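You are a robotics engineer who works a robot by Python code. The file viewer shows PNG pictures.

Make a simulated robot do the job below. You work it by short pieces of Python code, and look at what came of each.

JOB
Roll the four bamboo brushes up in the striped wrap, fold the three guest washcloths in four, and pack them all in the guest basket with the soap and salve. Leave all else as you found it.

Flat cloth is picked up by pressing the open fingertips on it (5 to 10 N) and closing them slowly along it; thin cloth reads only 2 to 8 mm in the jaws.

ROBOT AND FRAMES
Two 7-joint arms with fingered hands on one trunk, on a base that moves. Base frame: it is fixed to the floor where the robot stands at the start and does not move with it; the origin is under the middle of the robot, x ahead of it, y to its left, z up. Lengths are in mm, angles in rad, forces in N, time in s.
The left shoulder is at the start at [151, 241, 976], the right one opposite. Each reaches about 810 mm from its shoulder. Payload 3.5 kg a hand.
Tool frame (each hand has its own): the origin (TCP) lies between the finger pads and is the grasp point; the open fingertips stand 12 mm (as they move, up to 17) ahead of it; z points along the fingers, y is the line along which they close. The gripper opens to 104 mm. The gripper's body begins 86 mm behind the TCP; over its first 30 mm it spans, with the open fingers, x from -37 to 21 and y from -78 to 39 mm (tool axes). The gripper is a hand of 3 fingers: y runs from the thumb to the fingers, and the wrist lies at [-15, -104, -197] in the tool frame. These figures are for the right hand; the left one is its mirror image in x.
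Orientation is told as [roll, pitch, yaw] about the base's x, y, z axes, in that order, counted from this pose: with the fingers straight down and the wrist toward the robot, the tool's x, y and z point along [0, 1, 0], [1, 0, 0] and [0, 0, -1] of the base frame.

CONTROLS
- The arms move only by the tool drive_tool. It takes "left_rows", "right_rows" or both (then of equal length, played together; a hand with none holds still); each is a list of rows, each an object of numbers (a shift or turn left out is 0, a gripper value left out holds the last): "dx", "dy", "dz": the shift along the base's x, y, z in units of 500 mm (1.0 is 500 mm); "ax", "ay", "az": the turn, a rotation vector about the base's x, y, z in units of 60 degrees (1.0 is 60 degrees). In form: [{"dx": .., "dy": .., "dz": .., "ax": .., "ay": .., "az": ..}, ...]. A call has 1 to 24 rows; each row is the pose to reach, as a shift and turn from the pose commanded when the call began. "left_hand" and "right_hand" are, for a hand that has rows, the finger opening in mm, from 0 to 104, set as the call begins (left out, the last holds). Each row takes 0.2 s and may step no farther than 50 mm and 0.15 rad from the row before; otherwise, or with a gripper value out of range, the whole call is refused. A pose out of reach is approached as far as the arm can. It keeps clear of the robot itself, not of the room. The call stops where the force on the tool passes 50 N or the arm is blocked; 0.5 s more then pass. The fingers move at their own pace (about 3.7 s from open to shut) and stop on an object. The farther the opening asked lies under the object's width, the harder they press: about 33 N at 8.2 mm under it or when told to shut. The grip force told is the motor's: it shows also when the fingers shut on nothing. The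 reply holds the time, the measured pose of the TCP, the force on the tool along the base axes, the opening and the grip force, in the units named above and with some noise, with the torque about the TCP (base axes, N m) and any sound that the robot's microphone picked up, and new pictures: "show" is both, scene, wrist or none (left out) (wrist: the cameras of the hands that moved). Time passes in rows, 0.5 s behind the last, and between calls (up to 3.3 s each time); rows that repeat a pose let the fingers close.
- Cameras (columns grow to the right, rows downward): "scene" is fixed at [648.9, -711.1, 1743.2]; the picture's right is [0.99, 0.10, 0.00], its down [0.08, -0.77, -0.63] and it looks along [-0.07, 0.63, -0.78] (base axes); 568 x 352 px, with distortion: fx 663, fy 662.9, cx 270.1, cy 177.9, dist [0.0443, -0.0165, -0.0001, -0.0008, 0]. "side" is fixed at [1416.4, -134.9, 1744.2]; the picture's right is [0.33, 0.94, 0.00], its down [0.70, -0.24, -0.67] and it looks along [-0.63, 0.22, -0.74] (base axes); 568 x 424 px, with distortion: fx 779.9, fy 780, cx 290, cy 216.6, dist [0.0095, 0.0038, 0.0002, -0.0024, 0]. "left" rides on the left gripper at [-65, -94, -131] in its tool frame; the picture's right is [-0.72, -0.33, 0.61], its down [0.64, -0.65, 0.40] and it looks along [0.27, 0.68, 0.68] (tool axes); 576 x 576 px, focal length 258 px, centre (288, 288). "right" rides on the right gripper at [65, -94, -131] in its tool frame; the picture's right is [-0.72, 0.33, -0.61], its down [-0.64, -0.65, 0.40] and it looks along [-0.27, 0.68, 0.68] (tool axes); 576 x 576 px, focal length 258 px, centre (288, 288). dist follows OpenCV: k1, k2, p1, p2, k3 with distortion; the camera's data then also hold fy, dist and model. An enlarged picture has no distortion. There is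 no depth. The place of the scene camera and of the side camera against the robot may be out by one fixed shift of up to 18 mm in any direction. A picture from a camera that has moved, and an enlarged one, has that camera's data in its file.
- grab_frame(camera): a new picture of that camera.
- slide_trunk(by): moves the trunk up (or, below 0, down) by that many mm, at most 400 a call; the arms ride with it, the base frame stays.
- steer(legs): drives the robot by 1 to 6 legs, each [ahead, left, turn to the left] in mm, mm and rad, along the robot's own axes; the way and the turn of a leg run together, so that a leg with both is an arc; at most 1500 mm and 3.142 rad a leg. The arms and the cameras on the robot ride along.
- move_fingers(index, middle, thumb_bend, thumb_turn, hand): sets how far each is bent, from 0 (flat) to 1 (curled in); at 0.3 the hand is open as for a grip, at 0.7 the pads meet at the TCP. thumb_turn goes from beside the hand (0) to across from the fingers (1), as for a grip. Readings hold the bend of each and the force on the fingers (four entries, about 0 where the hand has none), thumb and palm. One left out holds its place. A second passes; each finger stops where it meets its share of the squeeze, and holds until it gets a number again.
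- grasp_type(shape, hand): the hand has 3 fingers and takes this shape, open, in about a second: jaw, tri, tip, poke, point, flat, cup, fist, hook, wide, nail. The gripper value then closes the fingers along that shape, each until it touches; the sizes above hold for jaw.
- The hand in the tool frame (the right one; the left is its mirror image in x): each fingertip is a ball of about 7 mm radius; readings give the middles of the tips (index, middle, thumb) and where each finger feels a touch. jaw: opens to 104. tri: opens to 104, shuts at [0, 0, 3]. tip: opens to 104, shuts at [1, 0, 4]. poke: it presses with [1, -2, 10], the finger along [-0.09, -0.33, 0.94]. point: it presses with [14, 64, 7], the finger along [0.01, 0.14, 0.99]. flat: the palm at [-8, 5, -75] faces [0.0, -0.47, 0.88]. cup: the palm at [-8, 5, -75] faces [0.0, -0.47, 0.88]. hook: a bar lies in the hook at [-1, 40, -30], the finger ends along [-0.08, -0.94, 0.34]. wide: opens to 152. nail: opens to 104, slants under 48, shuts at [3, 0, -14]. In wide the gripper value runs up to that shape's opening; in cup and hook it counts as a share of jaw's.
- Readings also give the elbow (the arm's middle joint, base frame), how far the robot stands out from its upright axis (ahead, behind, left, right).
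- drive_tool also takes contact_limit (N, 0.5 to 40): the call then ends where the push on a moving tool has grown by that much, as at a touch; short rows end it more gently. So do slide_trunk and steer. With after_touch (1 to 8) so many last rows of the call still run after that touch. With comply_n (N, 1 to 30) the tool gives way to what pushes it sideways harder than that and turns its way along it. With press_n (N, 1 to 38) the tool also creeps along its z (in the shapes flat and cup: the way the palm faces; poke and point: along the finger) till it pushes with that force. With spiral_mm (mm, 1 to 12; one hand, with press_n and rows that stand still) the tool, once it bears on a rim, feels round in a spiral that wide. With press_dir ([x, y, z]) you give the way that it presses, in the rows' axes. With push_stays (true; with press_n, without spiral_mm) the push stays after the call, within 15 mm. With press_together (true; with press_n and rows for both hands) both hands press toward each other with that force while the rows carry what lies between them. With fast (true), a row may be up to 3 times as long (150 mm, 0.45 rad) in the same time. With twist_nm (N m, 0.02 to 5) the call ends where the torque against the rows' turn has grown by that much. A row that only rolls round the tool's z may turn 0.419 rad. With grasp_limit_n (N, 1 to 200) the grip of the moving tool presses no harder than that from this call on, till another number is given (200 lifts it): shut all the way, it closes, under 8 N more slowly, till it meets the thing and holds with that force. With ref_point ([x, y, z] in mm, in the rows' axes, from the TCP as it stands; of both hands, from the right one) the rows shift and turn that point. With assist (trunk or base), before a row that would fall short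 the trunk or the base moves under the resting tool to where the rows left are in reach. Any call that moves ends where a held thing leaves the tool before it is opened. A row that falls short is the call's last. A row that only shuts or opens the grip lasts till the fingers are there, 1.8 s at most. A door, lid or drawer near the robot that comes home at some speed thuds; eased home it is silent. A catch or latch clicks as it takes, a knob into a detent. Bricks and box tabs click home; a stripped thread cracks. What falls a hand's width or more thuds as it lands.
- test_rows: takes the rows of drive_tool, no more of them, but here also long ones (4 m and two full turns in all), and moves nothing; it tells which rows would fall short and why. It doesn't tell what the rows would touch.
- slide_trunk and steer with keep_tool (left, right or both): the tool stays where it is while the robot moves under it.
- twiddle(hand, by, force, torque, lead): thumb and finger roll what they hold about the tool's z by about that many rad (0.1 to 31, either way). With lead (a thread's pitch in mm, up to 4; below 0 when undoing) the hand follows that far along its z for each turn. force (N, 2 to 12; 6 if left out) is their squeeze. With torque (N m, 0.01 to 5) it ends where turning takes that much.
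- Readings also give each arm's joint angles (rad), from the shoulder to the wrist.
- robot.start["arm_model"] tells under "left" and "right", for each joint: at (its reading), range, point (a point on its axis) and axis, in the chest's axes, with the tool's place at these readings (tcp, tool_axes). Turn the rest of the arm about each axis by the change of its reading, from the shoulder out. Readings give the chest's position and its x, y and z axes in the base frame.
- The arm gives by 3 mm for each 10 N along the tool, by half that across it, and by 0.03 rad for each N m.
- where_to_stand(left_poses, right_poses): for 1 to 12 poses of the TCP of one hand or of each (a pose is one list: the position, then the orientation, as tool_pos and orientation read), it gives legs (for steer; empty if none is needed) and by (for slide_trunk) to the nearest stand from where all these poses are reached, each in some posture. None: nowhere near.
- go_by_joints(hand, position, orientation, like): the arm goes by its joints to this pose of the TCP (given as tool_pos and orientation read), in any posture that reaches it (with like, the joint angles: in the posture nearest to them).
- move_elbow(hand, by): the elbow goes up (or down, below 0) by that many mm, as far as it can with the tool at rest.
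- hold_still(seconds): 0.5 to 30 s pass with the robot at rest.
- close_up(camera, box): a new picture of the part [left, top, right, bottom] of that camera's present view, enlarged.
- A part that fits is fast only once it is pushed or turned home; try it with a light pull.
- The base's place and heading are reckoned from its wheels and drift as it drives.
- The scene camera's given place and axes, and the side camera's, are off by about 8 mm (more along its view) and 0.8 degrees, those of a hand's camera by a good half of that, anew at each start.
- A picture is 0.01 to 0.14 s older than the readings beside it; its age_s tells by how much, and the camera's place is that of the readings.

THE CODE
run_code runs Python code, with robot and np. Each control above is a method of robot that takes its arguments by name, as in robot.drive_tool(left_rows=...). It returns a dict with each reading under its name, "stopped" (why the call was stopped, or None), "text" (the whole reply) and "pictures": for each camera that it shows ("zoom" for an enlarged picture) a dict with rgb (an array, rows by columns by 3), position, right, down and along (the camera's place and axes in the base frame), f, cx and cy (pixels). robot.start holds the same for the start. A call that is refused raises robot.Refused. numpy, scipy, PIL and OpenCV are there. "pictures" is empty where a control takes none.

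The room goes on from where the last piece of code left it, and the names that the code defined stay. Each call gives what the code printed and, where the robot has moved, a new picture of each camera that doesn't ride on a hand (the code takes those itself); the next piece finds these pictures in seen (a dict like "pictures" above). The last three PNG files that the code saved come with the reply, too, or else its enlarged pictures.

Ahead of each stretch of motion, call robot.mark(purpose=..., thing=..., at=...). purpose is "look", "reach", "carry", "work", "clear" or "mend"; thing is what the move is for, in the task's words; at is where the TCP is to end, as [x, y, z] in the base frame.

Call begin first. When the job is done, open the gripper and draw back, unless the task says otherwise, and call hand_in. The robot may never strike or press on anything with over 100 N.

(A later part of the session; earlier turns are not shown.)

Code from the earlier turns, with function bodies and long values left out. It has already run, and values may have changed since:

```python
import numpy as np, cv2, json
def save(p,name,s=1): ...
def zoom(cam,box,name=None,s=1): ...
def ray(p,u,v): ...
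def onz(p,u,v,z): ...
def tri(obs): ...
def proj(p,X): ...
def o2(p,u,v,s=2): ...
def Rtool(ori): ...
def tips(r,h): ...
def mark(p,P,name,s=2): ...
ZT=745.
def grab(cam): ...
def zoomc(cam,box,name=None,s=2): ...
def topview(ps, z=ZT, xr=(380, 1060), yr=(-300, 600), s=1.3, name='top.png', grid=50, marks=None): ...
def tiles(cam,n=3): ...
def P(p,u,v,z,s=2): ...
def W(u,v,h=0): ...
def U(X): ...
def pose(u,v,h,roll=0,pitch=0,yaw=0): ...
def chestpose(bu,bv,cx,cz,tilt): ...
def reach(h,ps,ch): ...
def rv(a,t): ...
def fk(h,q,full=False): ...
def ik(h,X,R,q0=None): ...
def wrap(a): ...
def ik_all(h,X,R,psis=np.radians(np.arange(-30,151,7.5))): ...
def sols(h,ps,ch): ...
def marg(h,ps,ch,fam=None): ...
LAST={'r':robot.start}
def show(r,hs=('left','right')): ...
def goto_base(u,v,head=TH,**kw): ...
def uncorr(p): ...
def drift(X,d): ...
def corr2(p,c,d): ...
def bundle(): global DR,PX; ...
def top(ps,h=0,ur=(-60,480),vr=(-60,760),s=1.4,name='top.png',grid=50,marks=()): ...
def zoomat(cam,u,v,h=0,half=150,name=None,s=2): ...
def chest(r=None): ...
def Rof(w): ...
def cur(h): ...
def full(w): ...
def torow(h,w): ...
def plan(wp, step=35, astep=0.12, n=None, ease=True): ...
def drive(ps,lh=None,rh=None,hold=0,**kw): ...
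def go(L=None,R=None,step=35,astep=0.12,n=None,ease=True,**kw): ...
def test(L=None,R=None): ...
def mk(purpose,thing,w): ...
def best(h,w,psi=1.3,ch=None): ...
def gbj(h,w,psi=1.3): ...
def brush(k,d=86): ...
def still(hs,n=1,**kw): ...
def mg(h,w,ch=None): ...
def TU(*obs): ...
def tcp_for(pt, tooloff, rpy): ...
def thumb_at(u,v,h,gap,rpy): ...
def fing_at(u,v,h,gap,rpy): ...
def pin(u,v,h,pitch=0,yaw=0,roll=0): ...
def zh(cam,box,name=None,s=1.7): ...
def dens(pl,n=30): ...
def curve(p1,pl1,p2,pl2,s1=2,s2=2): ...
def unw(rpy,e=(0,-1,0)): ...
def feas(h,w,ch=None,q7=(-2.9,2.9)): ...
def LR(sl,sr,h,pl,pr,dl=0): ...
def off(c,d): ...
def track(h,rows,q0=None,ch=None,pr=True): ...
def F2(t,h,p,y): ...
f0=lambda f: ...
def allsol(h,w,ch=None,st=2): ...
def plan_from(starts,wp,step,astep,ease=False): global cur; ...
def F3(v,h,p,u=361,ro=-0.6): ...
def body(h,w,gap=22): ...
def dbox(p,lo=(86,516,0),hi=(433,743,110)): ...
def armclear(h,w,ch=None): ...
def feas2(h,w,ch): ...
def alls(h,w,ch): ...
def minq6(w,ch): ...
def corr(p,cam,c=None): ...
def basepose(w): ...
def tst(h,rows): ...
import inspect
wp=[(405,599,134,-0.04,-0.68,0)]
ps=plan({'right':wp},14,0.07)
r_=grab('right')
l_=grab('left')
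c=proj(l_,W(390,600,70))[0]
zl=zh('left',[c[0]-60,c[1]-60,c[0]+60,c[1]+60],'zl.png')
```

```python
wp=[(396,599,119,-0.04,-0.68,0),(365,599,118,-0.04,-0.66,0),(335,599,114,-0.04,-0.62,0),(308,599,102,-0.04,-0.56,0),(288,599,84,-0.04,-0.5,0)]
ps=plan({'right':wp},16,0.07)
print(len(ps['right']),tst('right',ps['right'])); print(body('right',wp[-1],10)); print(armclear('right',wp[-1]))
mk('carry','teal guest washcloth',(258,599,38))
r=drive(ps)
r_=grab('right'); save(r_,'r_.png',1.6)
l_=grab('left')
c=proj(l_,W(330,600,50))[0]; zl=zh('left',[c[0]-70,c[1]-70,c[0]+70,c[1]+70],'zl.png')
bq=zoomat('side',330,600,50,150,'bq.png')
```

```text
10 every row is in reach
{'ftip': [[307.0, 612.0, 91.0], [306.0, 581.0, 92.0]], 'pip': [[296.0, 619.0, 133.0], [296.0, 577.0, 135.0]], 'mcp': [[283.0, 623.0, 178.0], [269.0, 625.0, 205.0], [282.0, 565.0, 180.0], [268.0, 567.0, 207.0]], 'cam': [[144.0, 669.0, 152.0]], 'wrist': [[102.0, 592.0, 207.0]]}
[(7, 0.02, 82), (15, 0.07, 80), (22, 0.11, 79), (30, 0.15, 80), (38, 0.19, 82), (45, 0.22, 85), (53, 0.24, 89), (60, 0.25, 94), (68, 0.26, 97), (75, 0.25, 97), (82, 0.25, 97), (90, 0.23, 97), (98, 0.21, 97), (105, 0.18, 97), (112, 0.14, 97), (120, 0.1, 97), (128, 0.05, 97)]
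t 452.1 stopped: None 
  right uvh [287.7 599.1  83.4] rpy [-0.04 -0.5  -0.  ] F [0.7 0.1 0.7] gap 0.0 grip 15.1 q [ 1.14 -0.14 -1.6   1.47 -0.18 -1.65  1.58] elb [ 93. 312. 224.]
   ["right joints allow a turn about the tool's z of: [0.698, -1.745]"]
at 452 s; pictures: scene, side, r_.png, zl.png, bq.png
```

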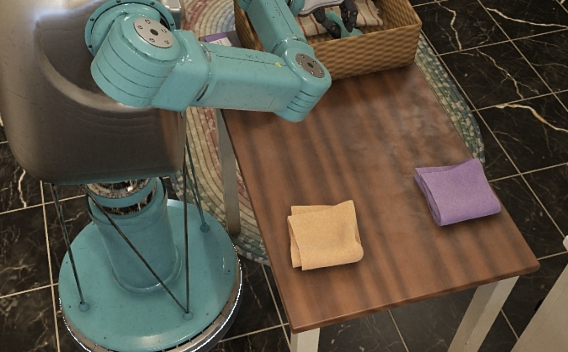

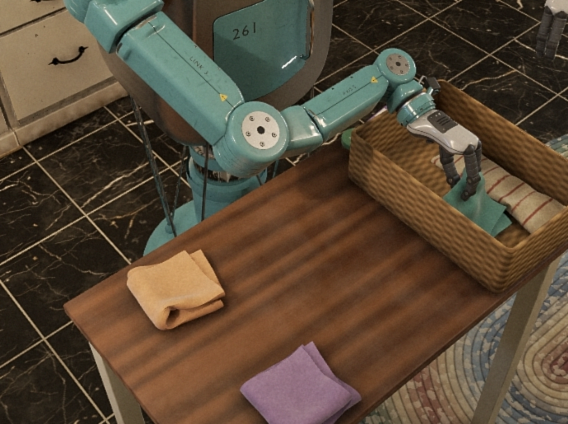

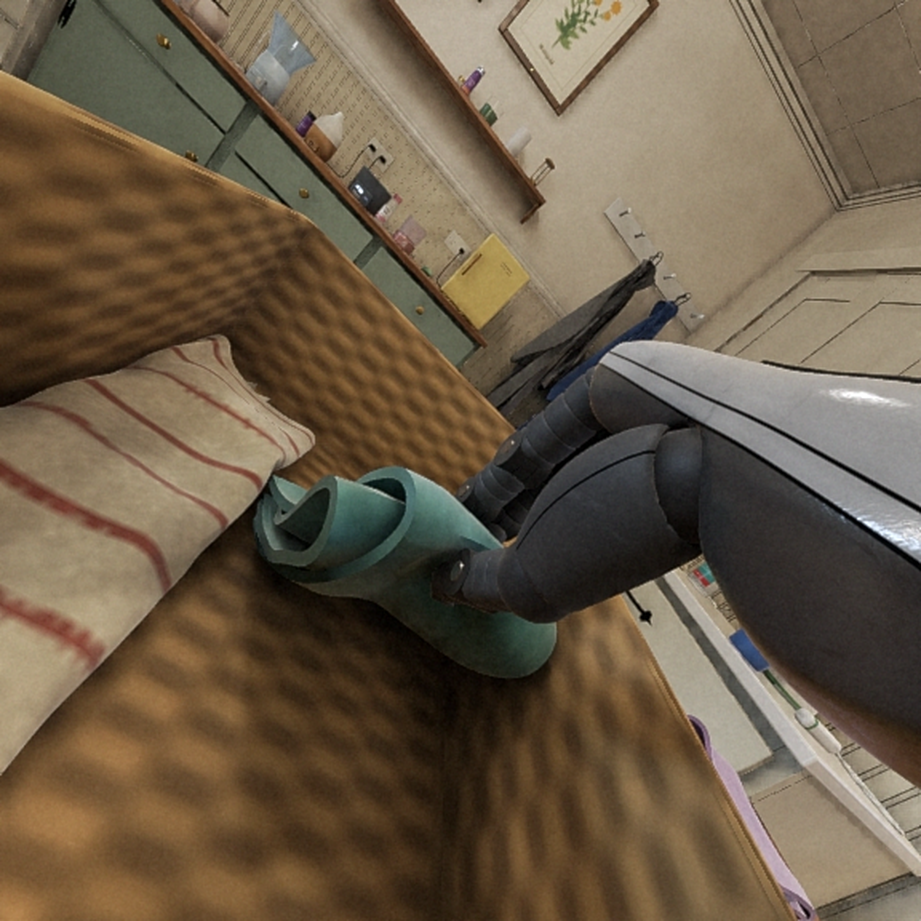

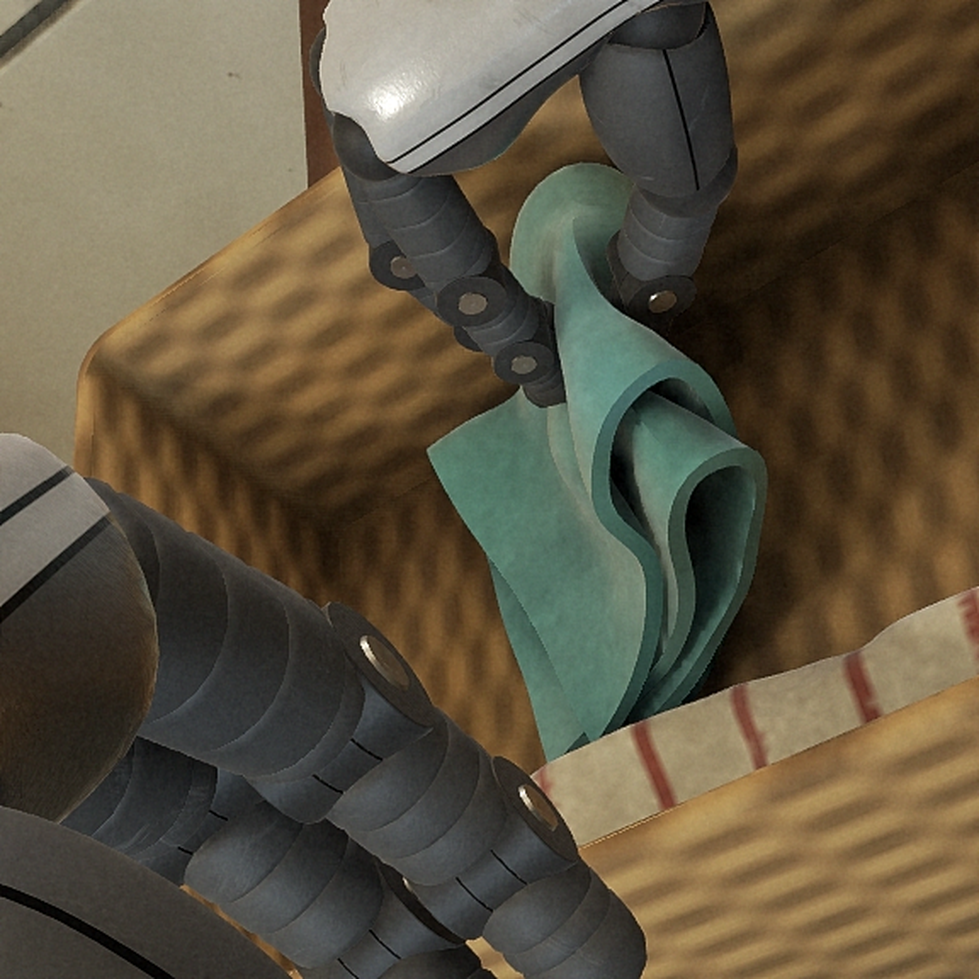

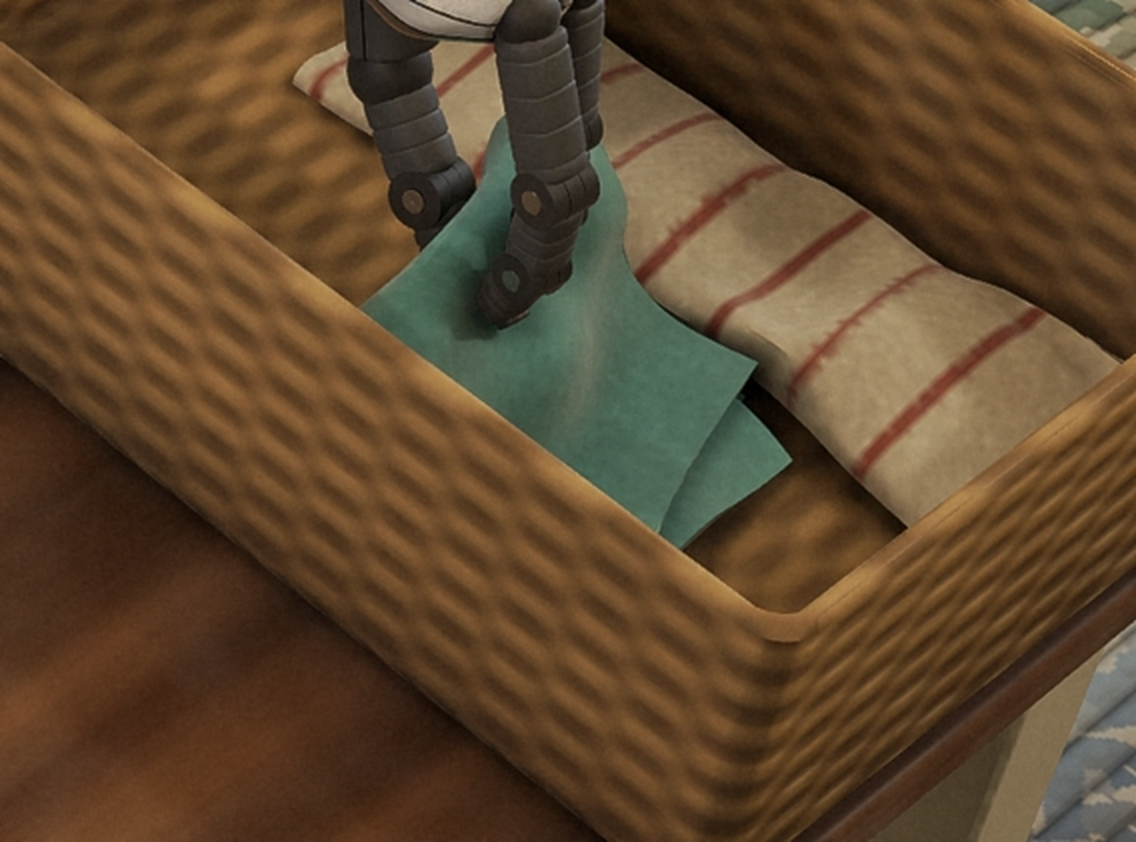

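```python
for px,h in [((792,461),12),((757,363),24),((660,532),26)]:
    print(px,U(P(bq,*px,ZT+h,2)).round(0))
for px,h in [((428,452),26),((600,738),24),((548,760),12)]:
    print(px,U(P(zl,*px,ZT+h,1.7)).round(0))
print(TU((bq,757,363,2),(zl,600,738,1.7)))
w=(272,599,38,-0.04,-0.3,0)
print(body('right',w,10), armclear('right',w))
```

```text
(792, 461) [351. 657.  12.]
(757, 363) [327. 668.  24.]
(660, 532) [351. 598.  26.]
(428, 452) [369. 547.  26.]
(600, 738) [323. 667.  24.]
(548, 760) [347. 658.  12.]
(array([325.5, 667.6,  23.3]), [1.8, 1.8])
{'ftip': [[292.0, 612.0, 42.0], [291.0, 581.0, 43.0]], 'pip': [[290.0, 619.0, 85.0], [290.0, 577.0, 86.0]], 'mcp': [[286.0, 623.0, 131.0], [277.0, 625.0, 160.0], [285.0, 565.0, 134.0], [276.0, 567.0, 162.0]], 'cam': [[144.0, 669.0, 133.0]], 'wrist': [[114.0, 592.0, 196.0]]} [(7, 0.01, 72), (15, 0.06, 71), (22, 0.11, 70), (30, 0.15, 72), (38, 0.18, 74), (45, 0.21, 77), (53, 0.23, 82), (60, 0.24, 86), (68, 0.25, 86), (75, 0.25, 86), (82, 0.24, 86), (90, 0.22, 86), (98, 0.2, 86), (105, 0.17, 86), (112, 0.14, 86), (120, 0.1, 86), (128, 0.05, 86)]
at 452 s; pictures: none, as the robot has not moved
```

```python
wp=[(276,599,62,-0.04,-0.4,0),(270,599,39,-0.04,-0.28,0)]
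ps=plan({'right':wp},14,0.07)
print(len(ps['right']),tst('right',ps['right']))
r=drive(ps)
r_=grab('right'); save(r_,'r_.png',1.6)
l_=grab('left')
c=proj(l_,W(300,600,30))[0]; zl=zh('left',[c[0]-70,c[1]-70,c[0]+70,c[1]+70],'zl.png')
bq=zoomat('side',310,600,40,150,'bq.png')
print(tips(r,'right'))
```

```text
4 every row is in reach
t 453.4 stopped: None 
  right uvh [269.8 599.   39.8] rpy [-0.04 -0.28  0.  ] F [ 0.  -0.2  0.8] gap 0.0 grip 15.7 q [ 1.08 -0.15 -1.52  1.41 -0.03 -1.59  1.5 ] elb [ 83. 313. 211.]
   ["right joints allow a turn about the tool's z of: [0.524, -1.571]"]
[[654.49 427.61 781.47]
 [660.48 414.54 780.28]
 [639.49 411.98 775.79]]
at 453 s; pictures: scene, side, r_.png, zl.png, bq.png
```

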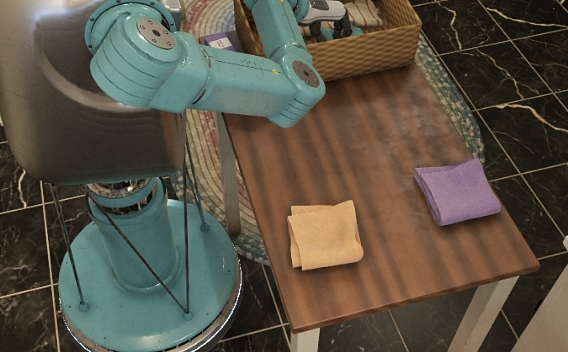

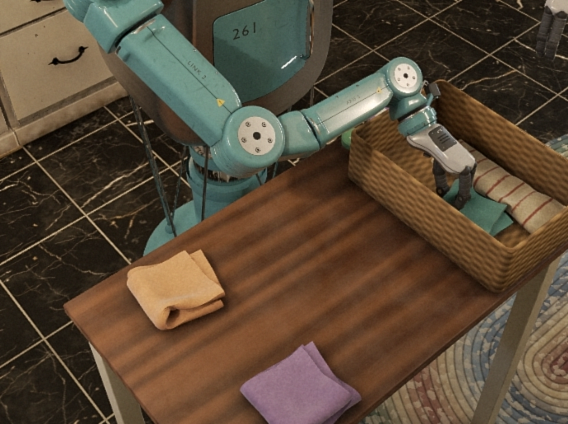

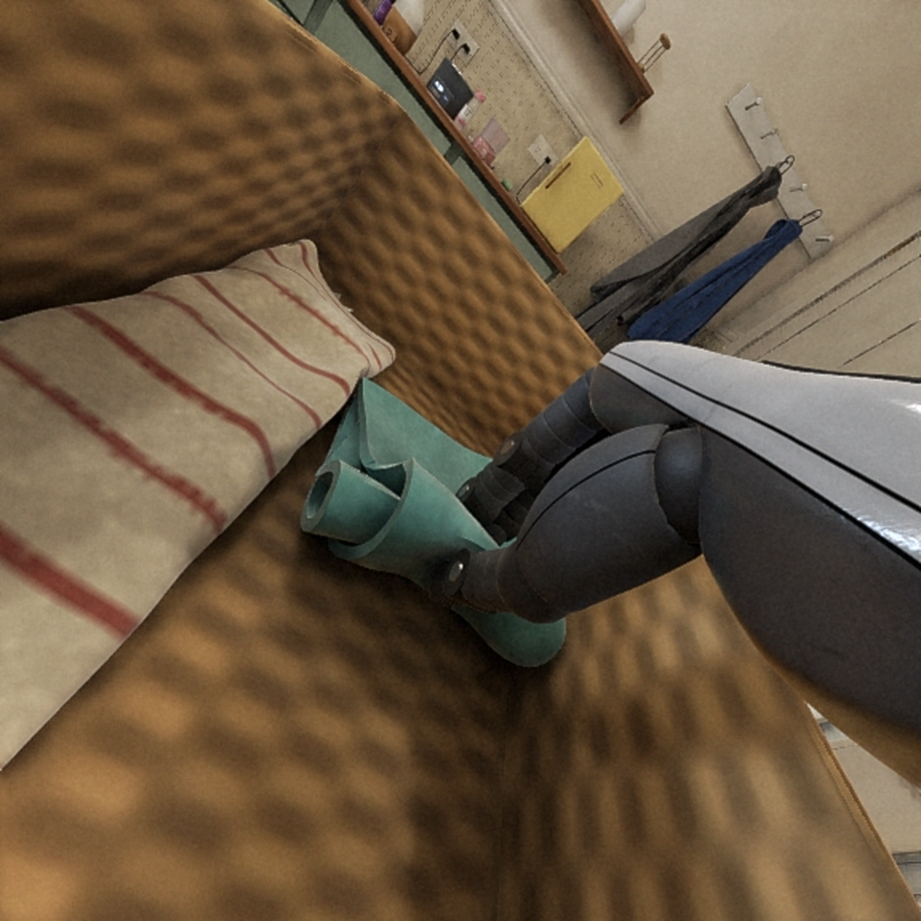

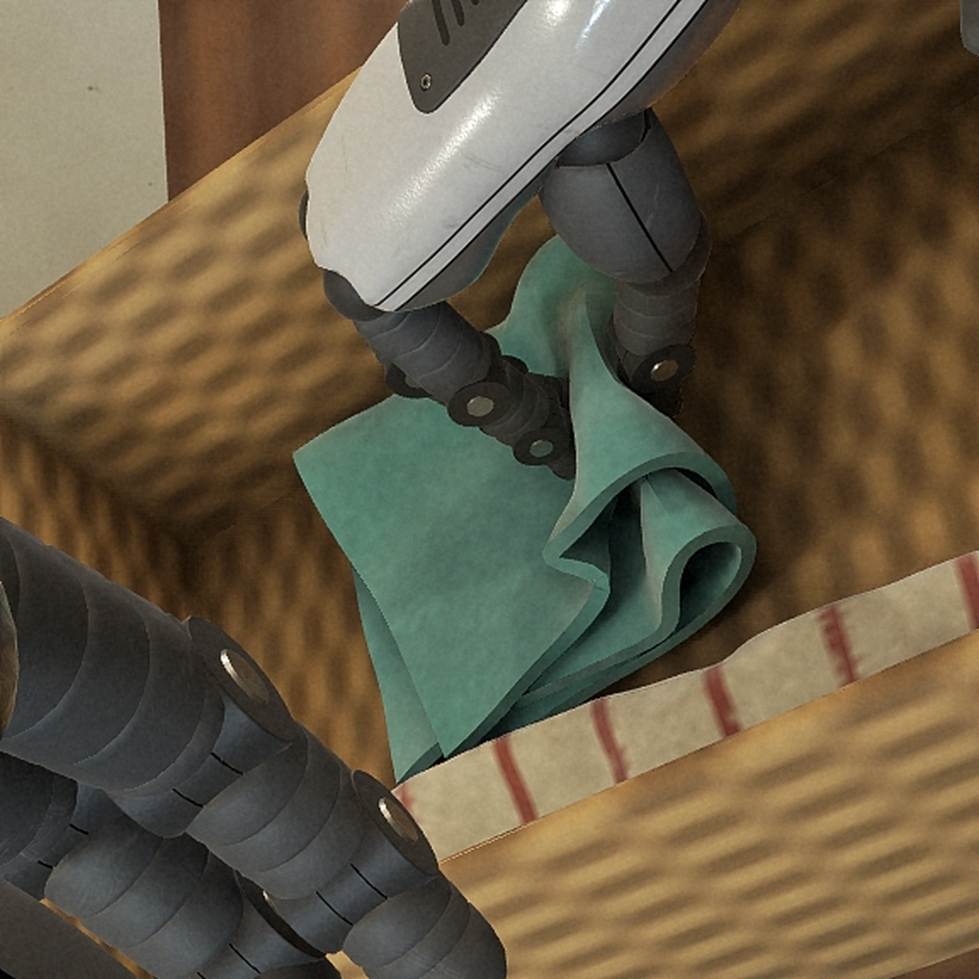

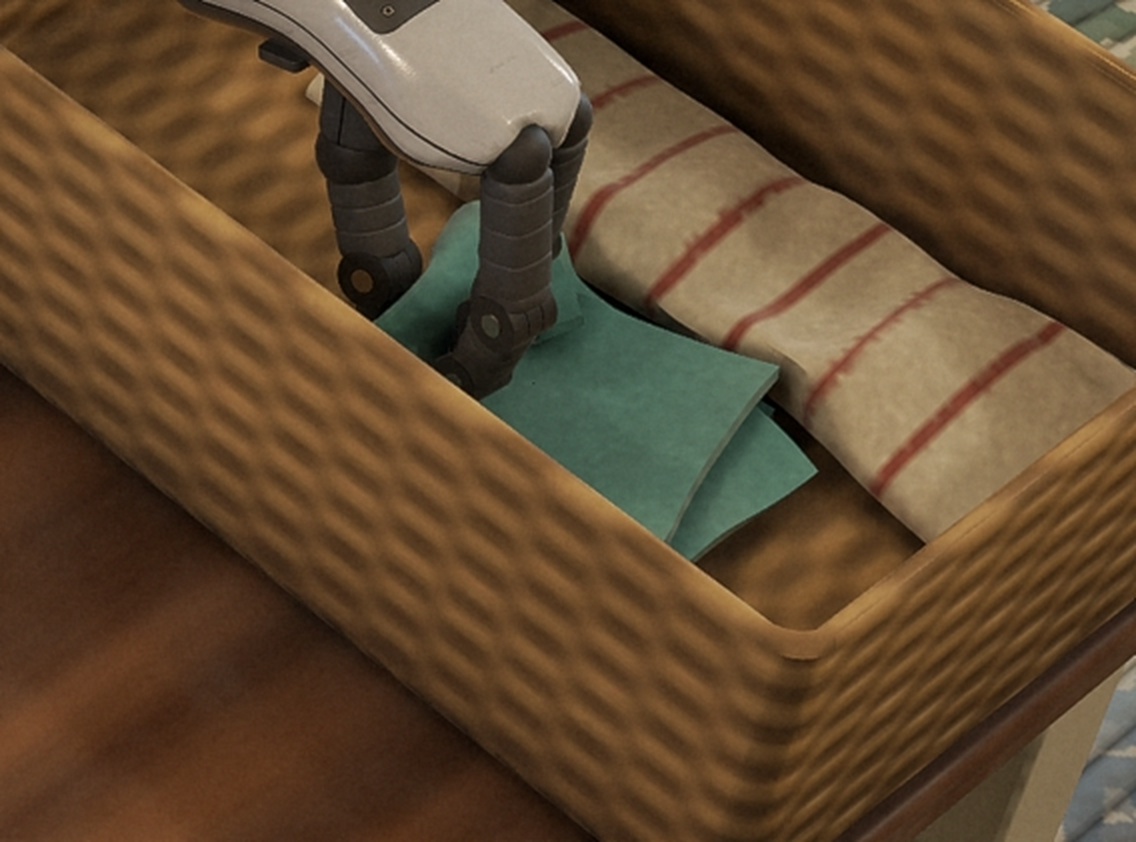

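```python
r=go(R=[(260,599,37,-0.04,-0.28,0)],n=2)
mk('clear','teal guest washcloth',(228,599,36))
rows=[]
for i in range(1,12):
    g=min(60,5.6*i)
    rows.append(full((260-g/2*np.cos(0.28)-0.2*i,599,37-g/2*np.sin(0.28)+0.6*i,-0.04,-0.28,0)))
print(tst('right',rows))
r=drive({'right':rows},rh=60)
print([U(t).round(0) for t in tips(r,'right')])
r_=grab('right'); save(r_,'r_.png',1.6)
l_=grab('left')
c=proj(l_,W(280,600,30))[0]; zl=zh('left',[c[0]-70,c[1]-70,c[0]+70,c[1]+70],'zl.png')
bq=zoomat('side',290,600,40,150,'bq.png')
```

```text
t 454.3 stopped: None 
  right uvh [260.  598.7  37.1] rpy [-0.04 -0.28  0.  ] F [0.5 0.5 2.2] gap 0.0 grip 15.7 q [ 1.08 -0.15 -1.56  1.44 -0.03 -1.62  1.53] elb [ 82. 313. 210.]
   ["right joints allow a turn about the tool's z of: [0.524, -1.571]"]
every row is in reach
t 456.7 stopped: None 
  right uvh [229.5 599.2  34.5] rpy [-0.04 -0.28  0.  ] F [ 0.6 -0.8  0.8] gap 61.8 grip 0.1 q [ 1.04 -0.15 -1.58  1.52 -0.07 -1.7   1.55] elb [ 75. 313. 200.]
   ["right joints allow a turn about the tool's z of: [0.698, -1.745]"]
[array([267., 605.,  41.]), array([266., 589.,  42.]), array([193., 599.,  20.])]
at 457 s; pictures: scene, side, r_.png, zl.png, bq.png
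```

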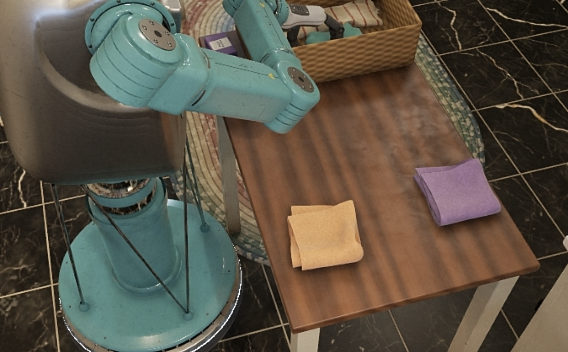

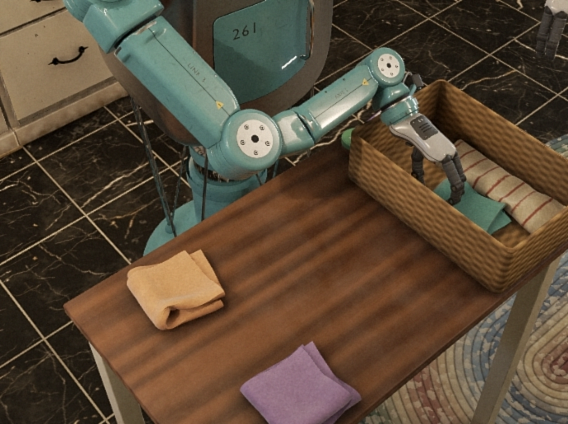

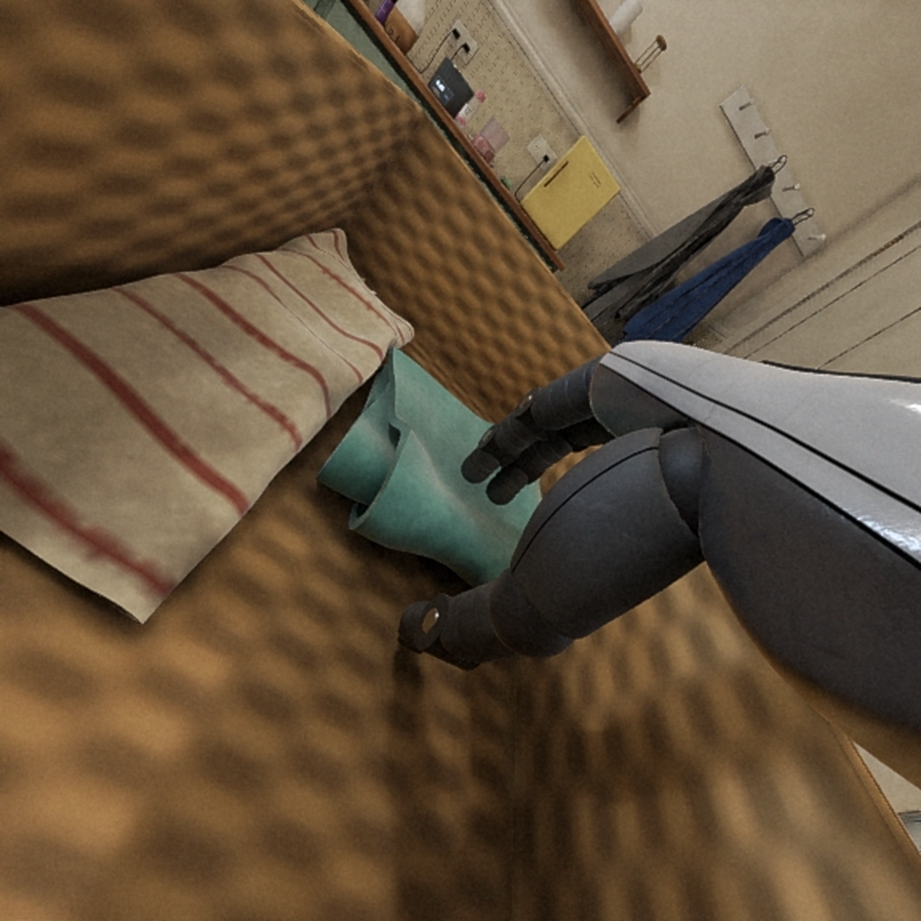

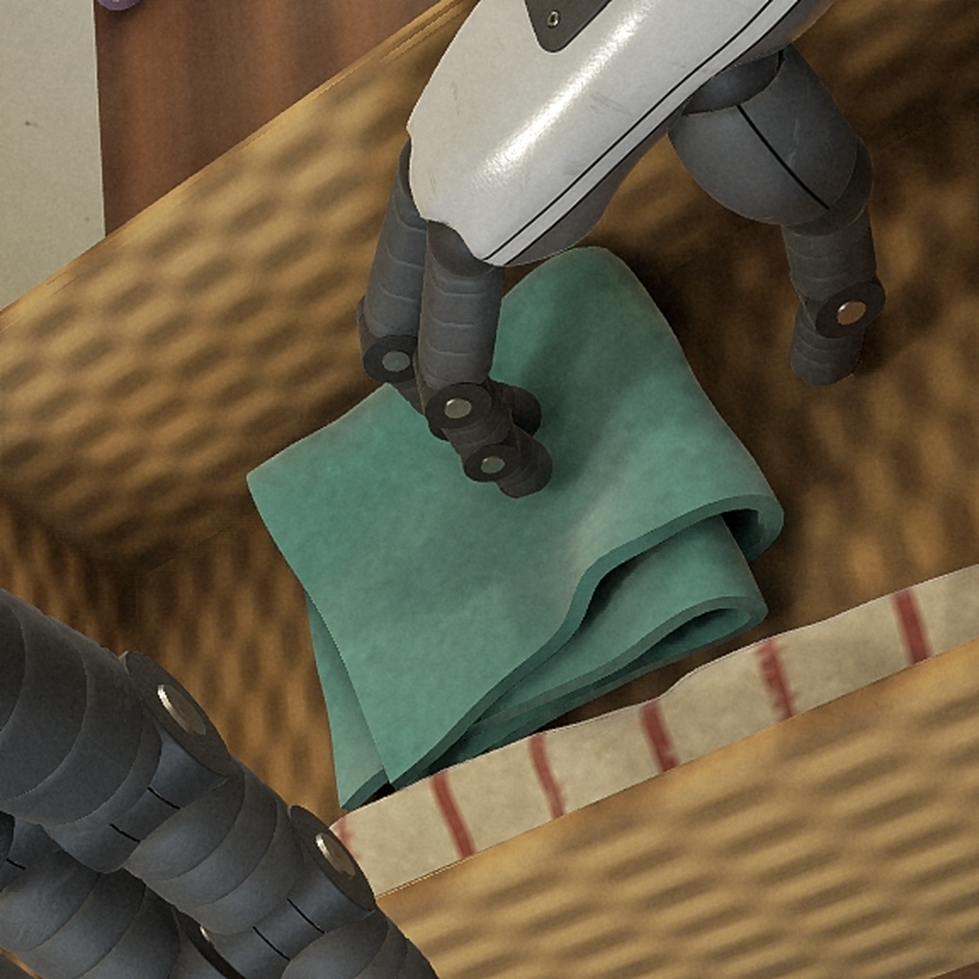

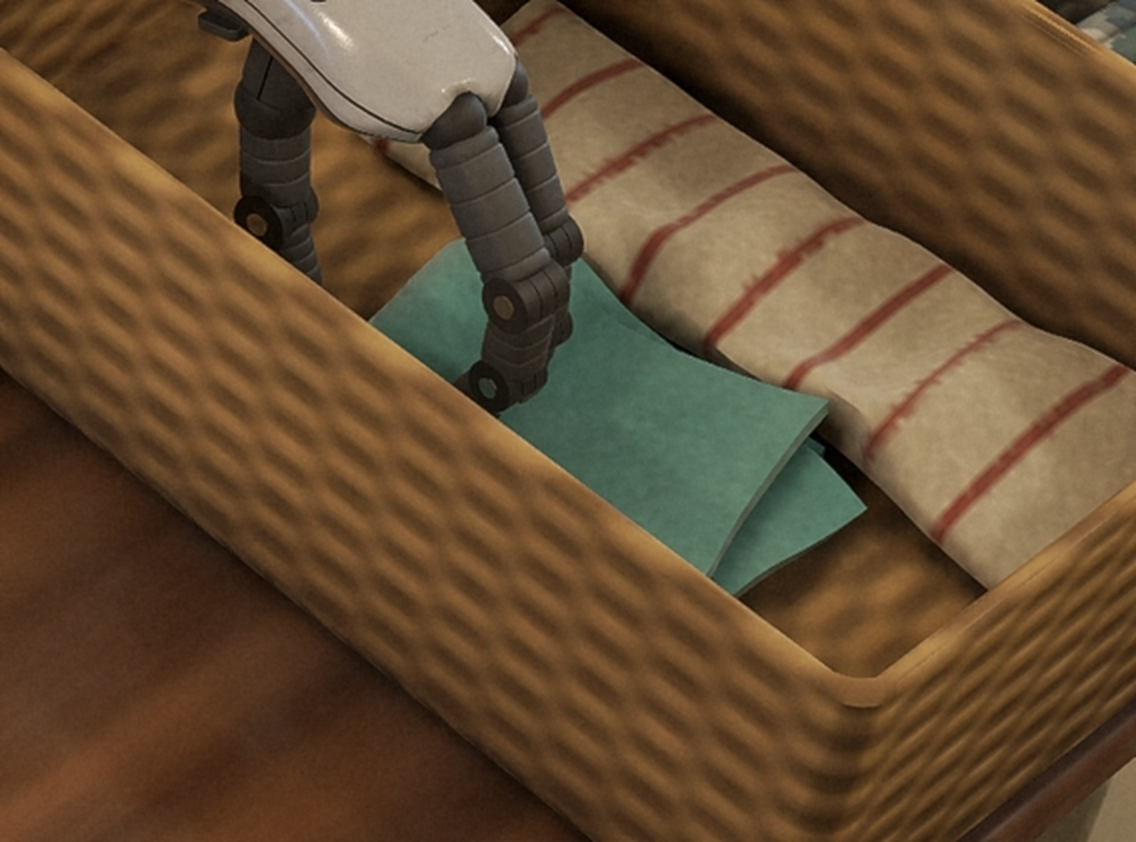

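```python
bq=zoomat('side',105,150,10,130,'bq.png'); bp=zoomat('scene',105,150,10,150,'bp.png')
l_=grab('left'); c=proj(l_,W(105,150,10))[0]; zl=zh('left',[c[0]-48,c[1]-48,c[0]+48,c[1]+48],'zl.png')
ch=chest(); print(ch)
```

```text
(array([ 289.8,  152.8, 1141.9]), array([[ 0.91, -0.37,  0.17],
       [ 0.36,  0.93,  0.07],
       [-0.18,  0.  ,  0.98]]))
at 457 s; pictures: bq.png, bp.png, zl.png
```

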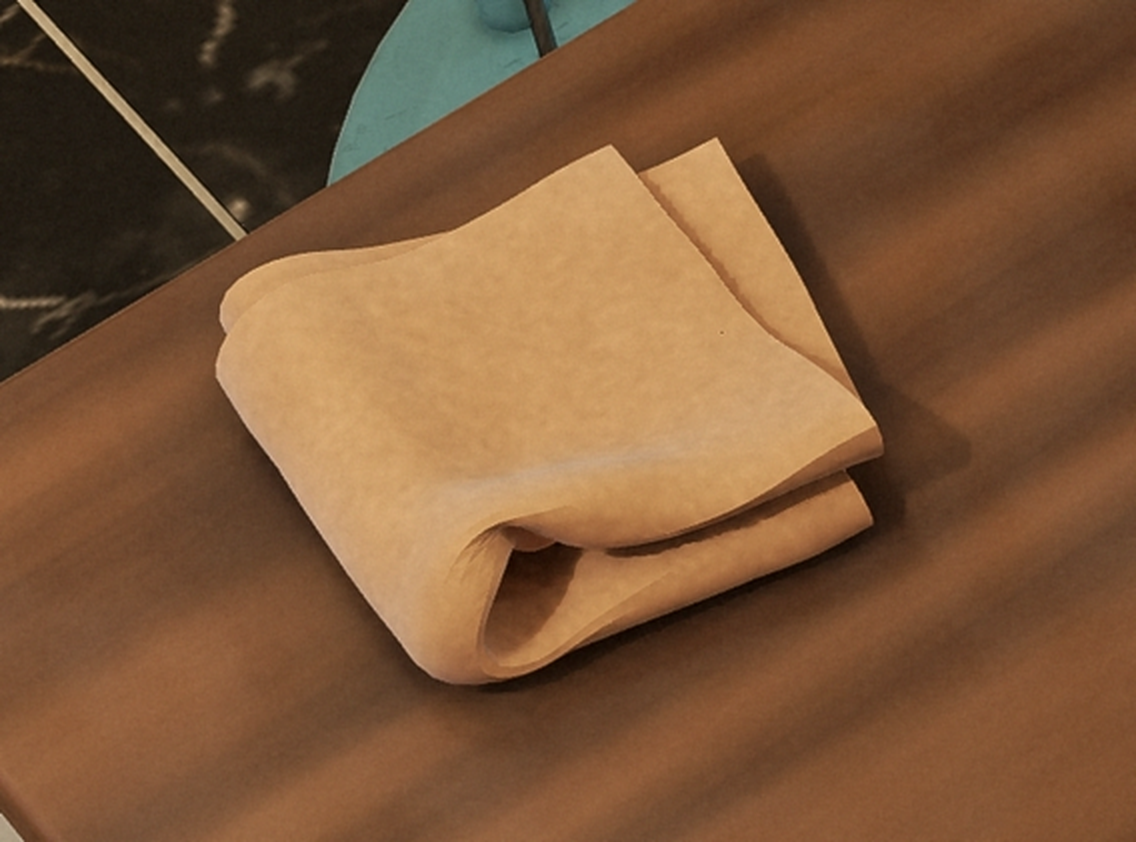

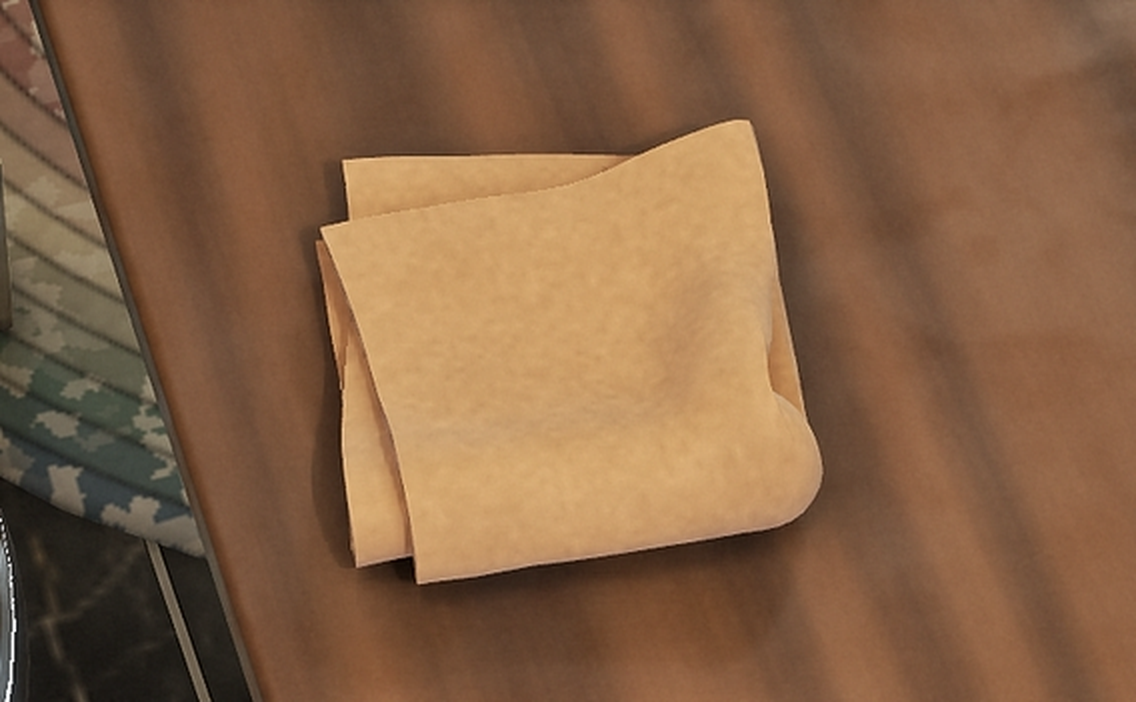

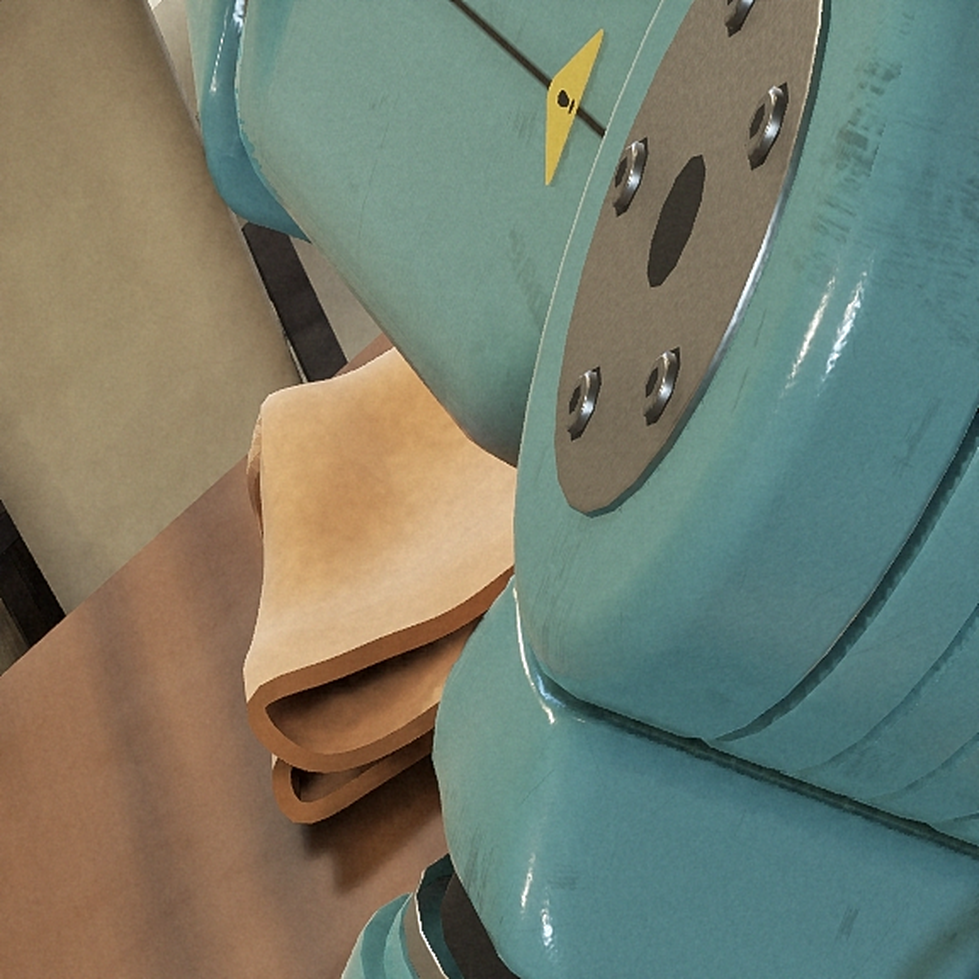

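```python
print('top near-left',TU((bq,611,146,2),(bp,321,227,2)))
print('bot near-left',TU((bq,717,138,2),(bp,343,160,2)))
print('top spine end',TU((bq,878,430,2),(bp,745,121,2)))
for px,h in [((872,520),6),((590,645),6),((470,685),8),((420,660),12),((217,372),15),((221,312),15)]:
    print('bq',px,U(P(bq,*px,ZT+h,2)).round(0))
for px,h in [((417,582),15),((357,567),15),((822,470),22),((803,410),8),((778,280),8),((343,420),12),((400,470),25),((317,242),10)]:
    print('bp',px,U(P(bp,*px,ZT+h,2)).round(0))
ch=chest()
for w in [(182,140,13,0,0,1.57),(105,140,13,0,0,1.57),(140,140,25,0,0.25,0),(60,140,25,0,0.25,0),(-40,140,10,0,-0.95,0),(-40,140,10,0,-0.7,0),(430,180,13,-0.3,0,1.57)]:
    a=[x for x in alls('right',w,ch) if x[2][5]<0 and x[1]>0.05]
    print(w,len(a)); 
    for x in a[::max(1,len(a)//4)]: print('    ',x)
```

```text
top near-left (array([ 50.6, 200.4,  20.8]), [0.1, 0.1])
bot near-left (array([ 63., 222.,  18.]), [0.2, 0.2])
top spine end (array([166.4, 193.2,  34. ]), [0.5, 0.5])
bq (872, 520) [168. 188.   6.]
bq (590, 645) [155. 119.   6.]
bq (470, 685) [147.  92.   8.]
bq (420, 660) [137.  86.  12.]
bq (217, 372) [43. 95. 15.]
bq (221, 312) [ 28. 105.  15.]
bp (417, 582) [45. 93. 15.]
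bp (357, 567) [ 31. 101.  15.]
bp (822, 470) [152.  92.  22.]
bp (803, 410) [158. 119.   8.]
bp (778, 280) [166. 159.   8.]
bp (343, 420) [ 41. 146.  12.]
bp (400, 470) [ 48. 120.  25.]
bp (317, 242) [ 50. 203.  10.]
(182, 140, 13, 0, 0, 1.57) 14
     (22, 0.08, [0.38, 0.51, 0.2, 1.63, 1.16, -1.93, -1.48], [-69.0, 89.0, 142.0])
     (45, 0.36, [0.36, 0.78, -0.07, 1.63, 1.44, -1.64, -1.4], [-81.0, 30.0, 185.0])
     (68, 0.66, [0.47, 1.04, -0.45, 1.63, 1.7, -1.35, -1.4], [-76.0, -15.0, 245.0])
     (90, 0.87, [0.95, 1.24, -1.17, 1.63, 1.99, -1.06, -1.48], [-53.0, -37.0, 312.0])
     (112, 0.35, [1.77, 1.2, -2.22, 1.63, 2.37, -0.82, -1.69], [-17.0, -33.0, 377.0])
(105, 140, 13, 0, 0, 1.57) 11
     (30, 0.11, [0.08, 0.55, 0.32, 1.91, 1.28, -1.89, -1.42], [-148.0, 75.0, 139.0])
     (45, 0.33, [0.01, 0.75, 0.2, 1.91, 1.43, -1.68, -1.38], [-157.0, 31.0, 174.0])
     (60, 0.55, [-0.03, 0.95, 0.07, 1.91, 1.57, -1.46, -1.36], [-156.0, -7.0, 218.0])
     (75, 0.61, [-0.02, 1.16, -0.1, 1.91, 1.72, -1.24, -1.38], [-145.0, -35.0, 266.0])
     (90, 0.61, [0.15, 1.36, -0.43, 1.91, 1.88, -1.02, -1.43], [-123.0, -52.0, 316.0])
     (105, 0.61, [1.39, 1.46, -1.82, 1.91, 2.09, -0.82, -1.54], [-94.0, -57.0, 365.0])
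(140, 140, 25, 0, 0.25, 0) 19
     (-30, 0.08, [0.39, -0.32, 0.71, 2.25, -0.12, -1.89, -0.8], [-67.0, 318.0, 112.0])
     (0, 0.14, [0.14, 0.06, 0.41, 2.25, 0.24, -1.86, -0.29], [-133.0, 209.0, 92.0])
     (30, 0.26, [0.0, 0.5, 0.19, 2.25, 0.52, -1.68, 0.17], [-167.0, 91.0, 130.0])
     (60, 0.26, [-0.04, 0.95, -0.04, 2.25, 0.71, -1.39, 0.57], [-159.0, -5.0, 215.0])
     (90, 0.26, [0.37, 1.39, -0.69, 2.25, 0.77, -1.06, 0.95], [-112.0, -53.0, 325.0])
(60, 140, 25, 0, 0.25, 0) 0
(-40, 140, 10, 0, -0.95, 0) 5
     (75, 0.12, [-0.82, -0.28, 0.68, 1.88, 2.52, -1.05, -2.28], [-383.0, 305.0, 215.0])
     (82, 0.21, [-0.88, -0.2, 0.58, 1.88, 2.65, -0.99, -2.39], [-396.0, 283.0, 227.0])
     (90, 0.08, [-0.93, -0.11, 0.49, 1.88, 2.79, -0.95, -2.51], [-406.0, 259.0, 238.0])
     (142, 0.08, [-1.08, 0.58, -0.07, 1.88, -2.47, -1.08, 2.88], [-380.0, 76.0, 289.0])
     (150, 0.09, [-1.06, 0.68, -0.16, 1.88, -2.36, -1.15, 2.79], [-363.0, 53.0, 291.0])
(-40, 140, 10, 0, -0.7, 0) 4
     (75, 0.11, [-0.91, -0.29, 0.67, 2.11, 2.23, -0.8, -1.99], [-399.0, 309.0, 240.0])
     (82, 0.17, [-0.98, -0.2, 0.58, 2.11, 2.37, -0.72, -2.11], [-412.0, 285.0, 253.0])
     (90, 0.11, [-1.04, -0.11, 0.5, 2.11, 2.54, -0.64, -2.25], [-422.0, 258.0, 267.0])
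     (98, 0.07, [-1.09, -0.01, 0.43, 2.11, 2.74, -0.58, -2.43], [-428.0, 231.0, 279.0])
(430, 180, 13, -0.3, 0, 1.57) 0
at 457 s; pictures: none, as the robot has not moved
```

```python
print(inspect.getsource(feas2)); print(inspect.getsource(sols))
ch=chest(); print(U(ch[0]), LAST['r']['text'])
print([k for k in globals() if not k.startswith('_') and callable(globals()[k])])
```

```text
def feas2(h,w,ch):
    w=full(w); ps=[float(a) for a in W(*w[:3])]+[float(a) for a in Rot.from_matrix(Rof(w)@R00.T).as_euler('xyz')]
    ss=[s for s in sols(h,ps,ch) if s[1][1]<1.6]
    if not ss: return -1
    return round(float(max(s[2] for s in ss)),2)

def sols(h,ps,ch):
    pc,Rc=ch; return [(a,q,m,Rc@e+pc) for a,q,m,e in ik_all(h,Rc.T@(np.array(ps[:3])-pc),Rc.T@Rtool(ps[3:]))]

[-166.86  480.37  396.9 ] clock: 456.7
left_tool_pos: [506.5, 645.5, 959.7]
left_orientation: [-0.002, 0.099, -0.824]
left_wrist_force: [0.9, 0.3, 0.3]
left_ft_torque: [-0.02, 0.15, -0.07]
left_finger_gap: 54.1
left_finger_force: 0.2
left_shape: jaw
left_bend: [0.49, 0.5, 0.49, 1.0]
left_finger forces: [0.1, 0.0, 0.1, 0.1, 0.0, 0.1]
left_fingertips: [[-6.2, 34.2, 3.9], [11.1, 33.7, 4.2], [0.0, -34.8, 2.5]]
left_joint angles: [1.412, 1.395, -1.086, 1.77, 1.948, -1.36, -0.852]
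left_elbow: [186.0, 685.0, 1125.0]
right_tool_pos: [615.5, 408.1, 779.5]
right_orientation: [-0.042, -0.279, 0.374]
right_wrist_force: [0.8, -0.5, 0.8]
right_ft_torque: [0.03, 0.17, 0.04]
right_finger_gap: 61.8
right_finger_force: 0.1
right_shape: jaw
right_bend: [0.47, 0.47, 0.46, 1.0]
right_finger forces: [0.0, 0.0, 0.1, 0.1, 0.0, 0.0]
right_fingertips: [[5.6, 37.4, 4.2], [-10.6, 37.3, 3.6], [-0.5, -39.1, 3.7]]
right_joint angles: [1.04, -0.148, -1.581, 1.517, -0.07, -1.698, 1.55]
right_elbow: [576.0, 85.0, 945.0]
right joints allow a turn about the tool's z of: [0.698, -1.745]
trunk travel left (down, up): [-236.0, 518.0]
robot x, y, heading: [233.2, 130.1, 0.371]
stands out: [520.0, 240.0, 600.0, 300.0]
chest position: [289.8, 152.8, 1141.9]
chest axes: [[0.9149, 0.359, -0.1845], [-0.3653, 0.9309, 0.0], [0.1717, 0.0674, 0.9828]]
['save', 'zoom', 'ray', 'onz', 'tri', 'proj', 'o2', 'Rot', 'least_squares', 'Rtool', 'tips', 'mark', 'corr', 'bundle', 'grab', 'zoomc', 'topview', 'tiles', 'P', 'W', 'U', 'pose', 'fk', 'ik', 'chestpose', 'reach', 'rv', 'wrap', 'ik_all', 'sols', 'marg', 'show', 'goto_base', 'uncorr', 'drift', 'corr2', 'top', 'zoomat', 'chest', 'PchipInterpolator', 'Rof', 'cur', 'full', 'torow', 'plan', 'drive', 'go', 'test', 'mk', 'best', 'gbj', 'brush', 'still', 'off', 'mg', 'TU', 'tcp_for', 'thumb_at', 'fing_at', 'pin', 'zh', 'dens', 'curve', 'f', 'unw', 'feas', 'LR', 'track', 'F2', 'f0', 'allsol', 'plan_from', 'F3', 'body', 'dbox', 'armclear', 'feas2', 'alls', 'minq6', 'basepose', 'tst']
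at 457 s; pictures: none, as the robot has not moved
```

```python
ch=chest()
for v in (80,140,200):
  for yaw in (0,0.35,0.7):
    w=(-35,v,0,0,-0.95,yaw); a=[x for x in alls('right',w,ch) if x[1]>0.02]
    if a:
        b=max(a,key=lambda x:x[1]); print(w,len(a),b)
    else: print(w,None)
```

```text
(-35, 80, 0, 0, -0.95, 0) 31 (75, 0.35, [-0.81, -0.04, 0.66, 1.74, -0.43, 1.01, 0.8], [-387.0, 236.0, 209.0])
(-35, 80, 0, 0, -0.95, 0.35) 32 (60, 0.47, [-0.64, 0.07, 0.83, 1.58, -0.73, 1.37, 1.08], [-355.0, 197.0, 177.0])
(-35, 80, 0, 0, -0.95, 0.7) 30 (75, 0.47, [-0.68, 0.45, 0.59, 1.39, -0.56, 1.51, 0.96], [-334.0, 95.0, 203.0])
(-35, 140, 0, 0, -0.95, 0) 19 (82, 0.25, [-0.87, -0.16, 0.54, 1.85, -0.45, 0.98, 0.69], [-395.0, 272.0, 223.0])
(-35, 140, 0, 0, -0.95, 0.35) 33 (68, 0.38, [-0.75, -0.02, 0.69, 1.73, 2.43, -1.26, -2.17], [-377.0, 227.0, 196.0])
(-35, 140, 0, 0, -0.95, 0.7) 29 (60, 0.49, [-0.64, 0.18, 0.71, 1.6, 2.32, -1.51, -2.05], [-347.0, 168.0, 178.0])
(-35, 200, 0, 0, -0.95, 0) 12 (105, 0.2, [-0.95, -0.2, 0.35, 1.91, -0.39, 0.94, 0.5], [-405.0, 289.0, 242.0])
(-35, 200, 0, 0, -0.95, 0.35) 23 (75, 0.3, [-0.83, -0.1, 0.54, 1.85, 2.43, -1.17, -2.28], [-391.0, 255.0, 214.0])
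(-35, 200, 0, 0, -0.95, 0.7) 29 (60, 0.46, [-0.7, 0.06, 0.62, 1.76, 2.25, -1.43, -2.08], [-364.0, 206.0, 184.0])
at 457 s; pictures: none, as the robot has not moved
```

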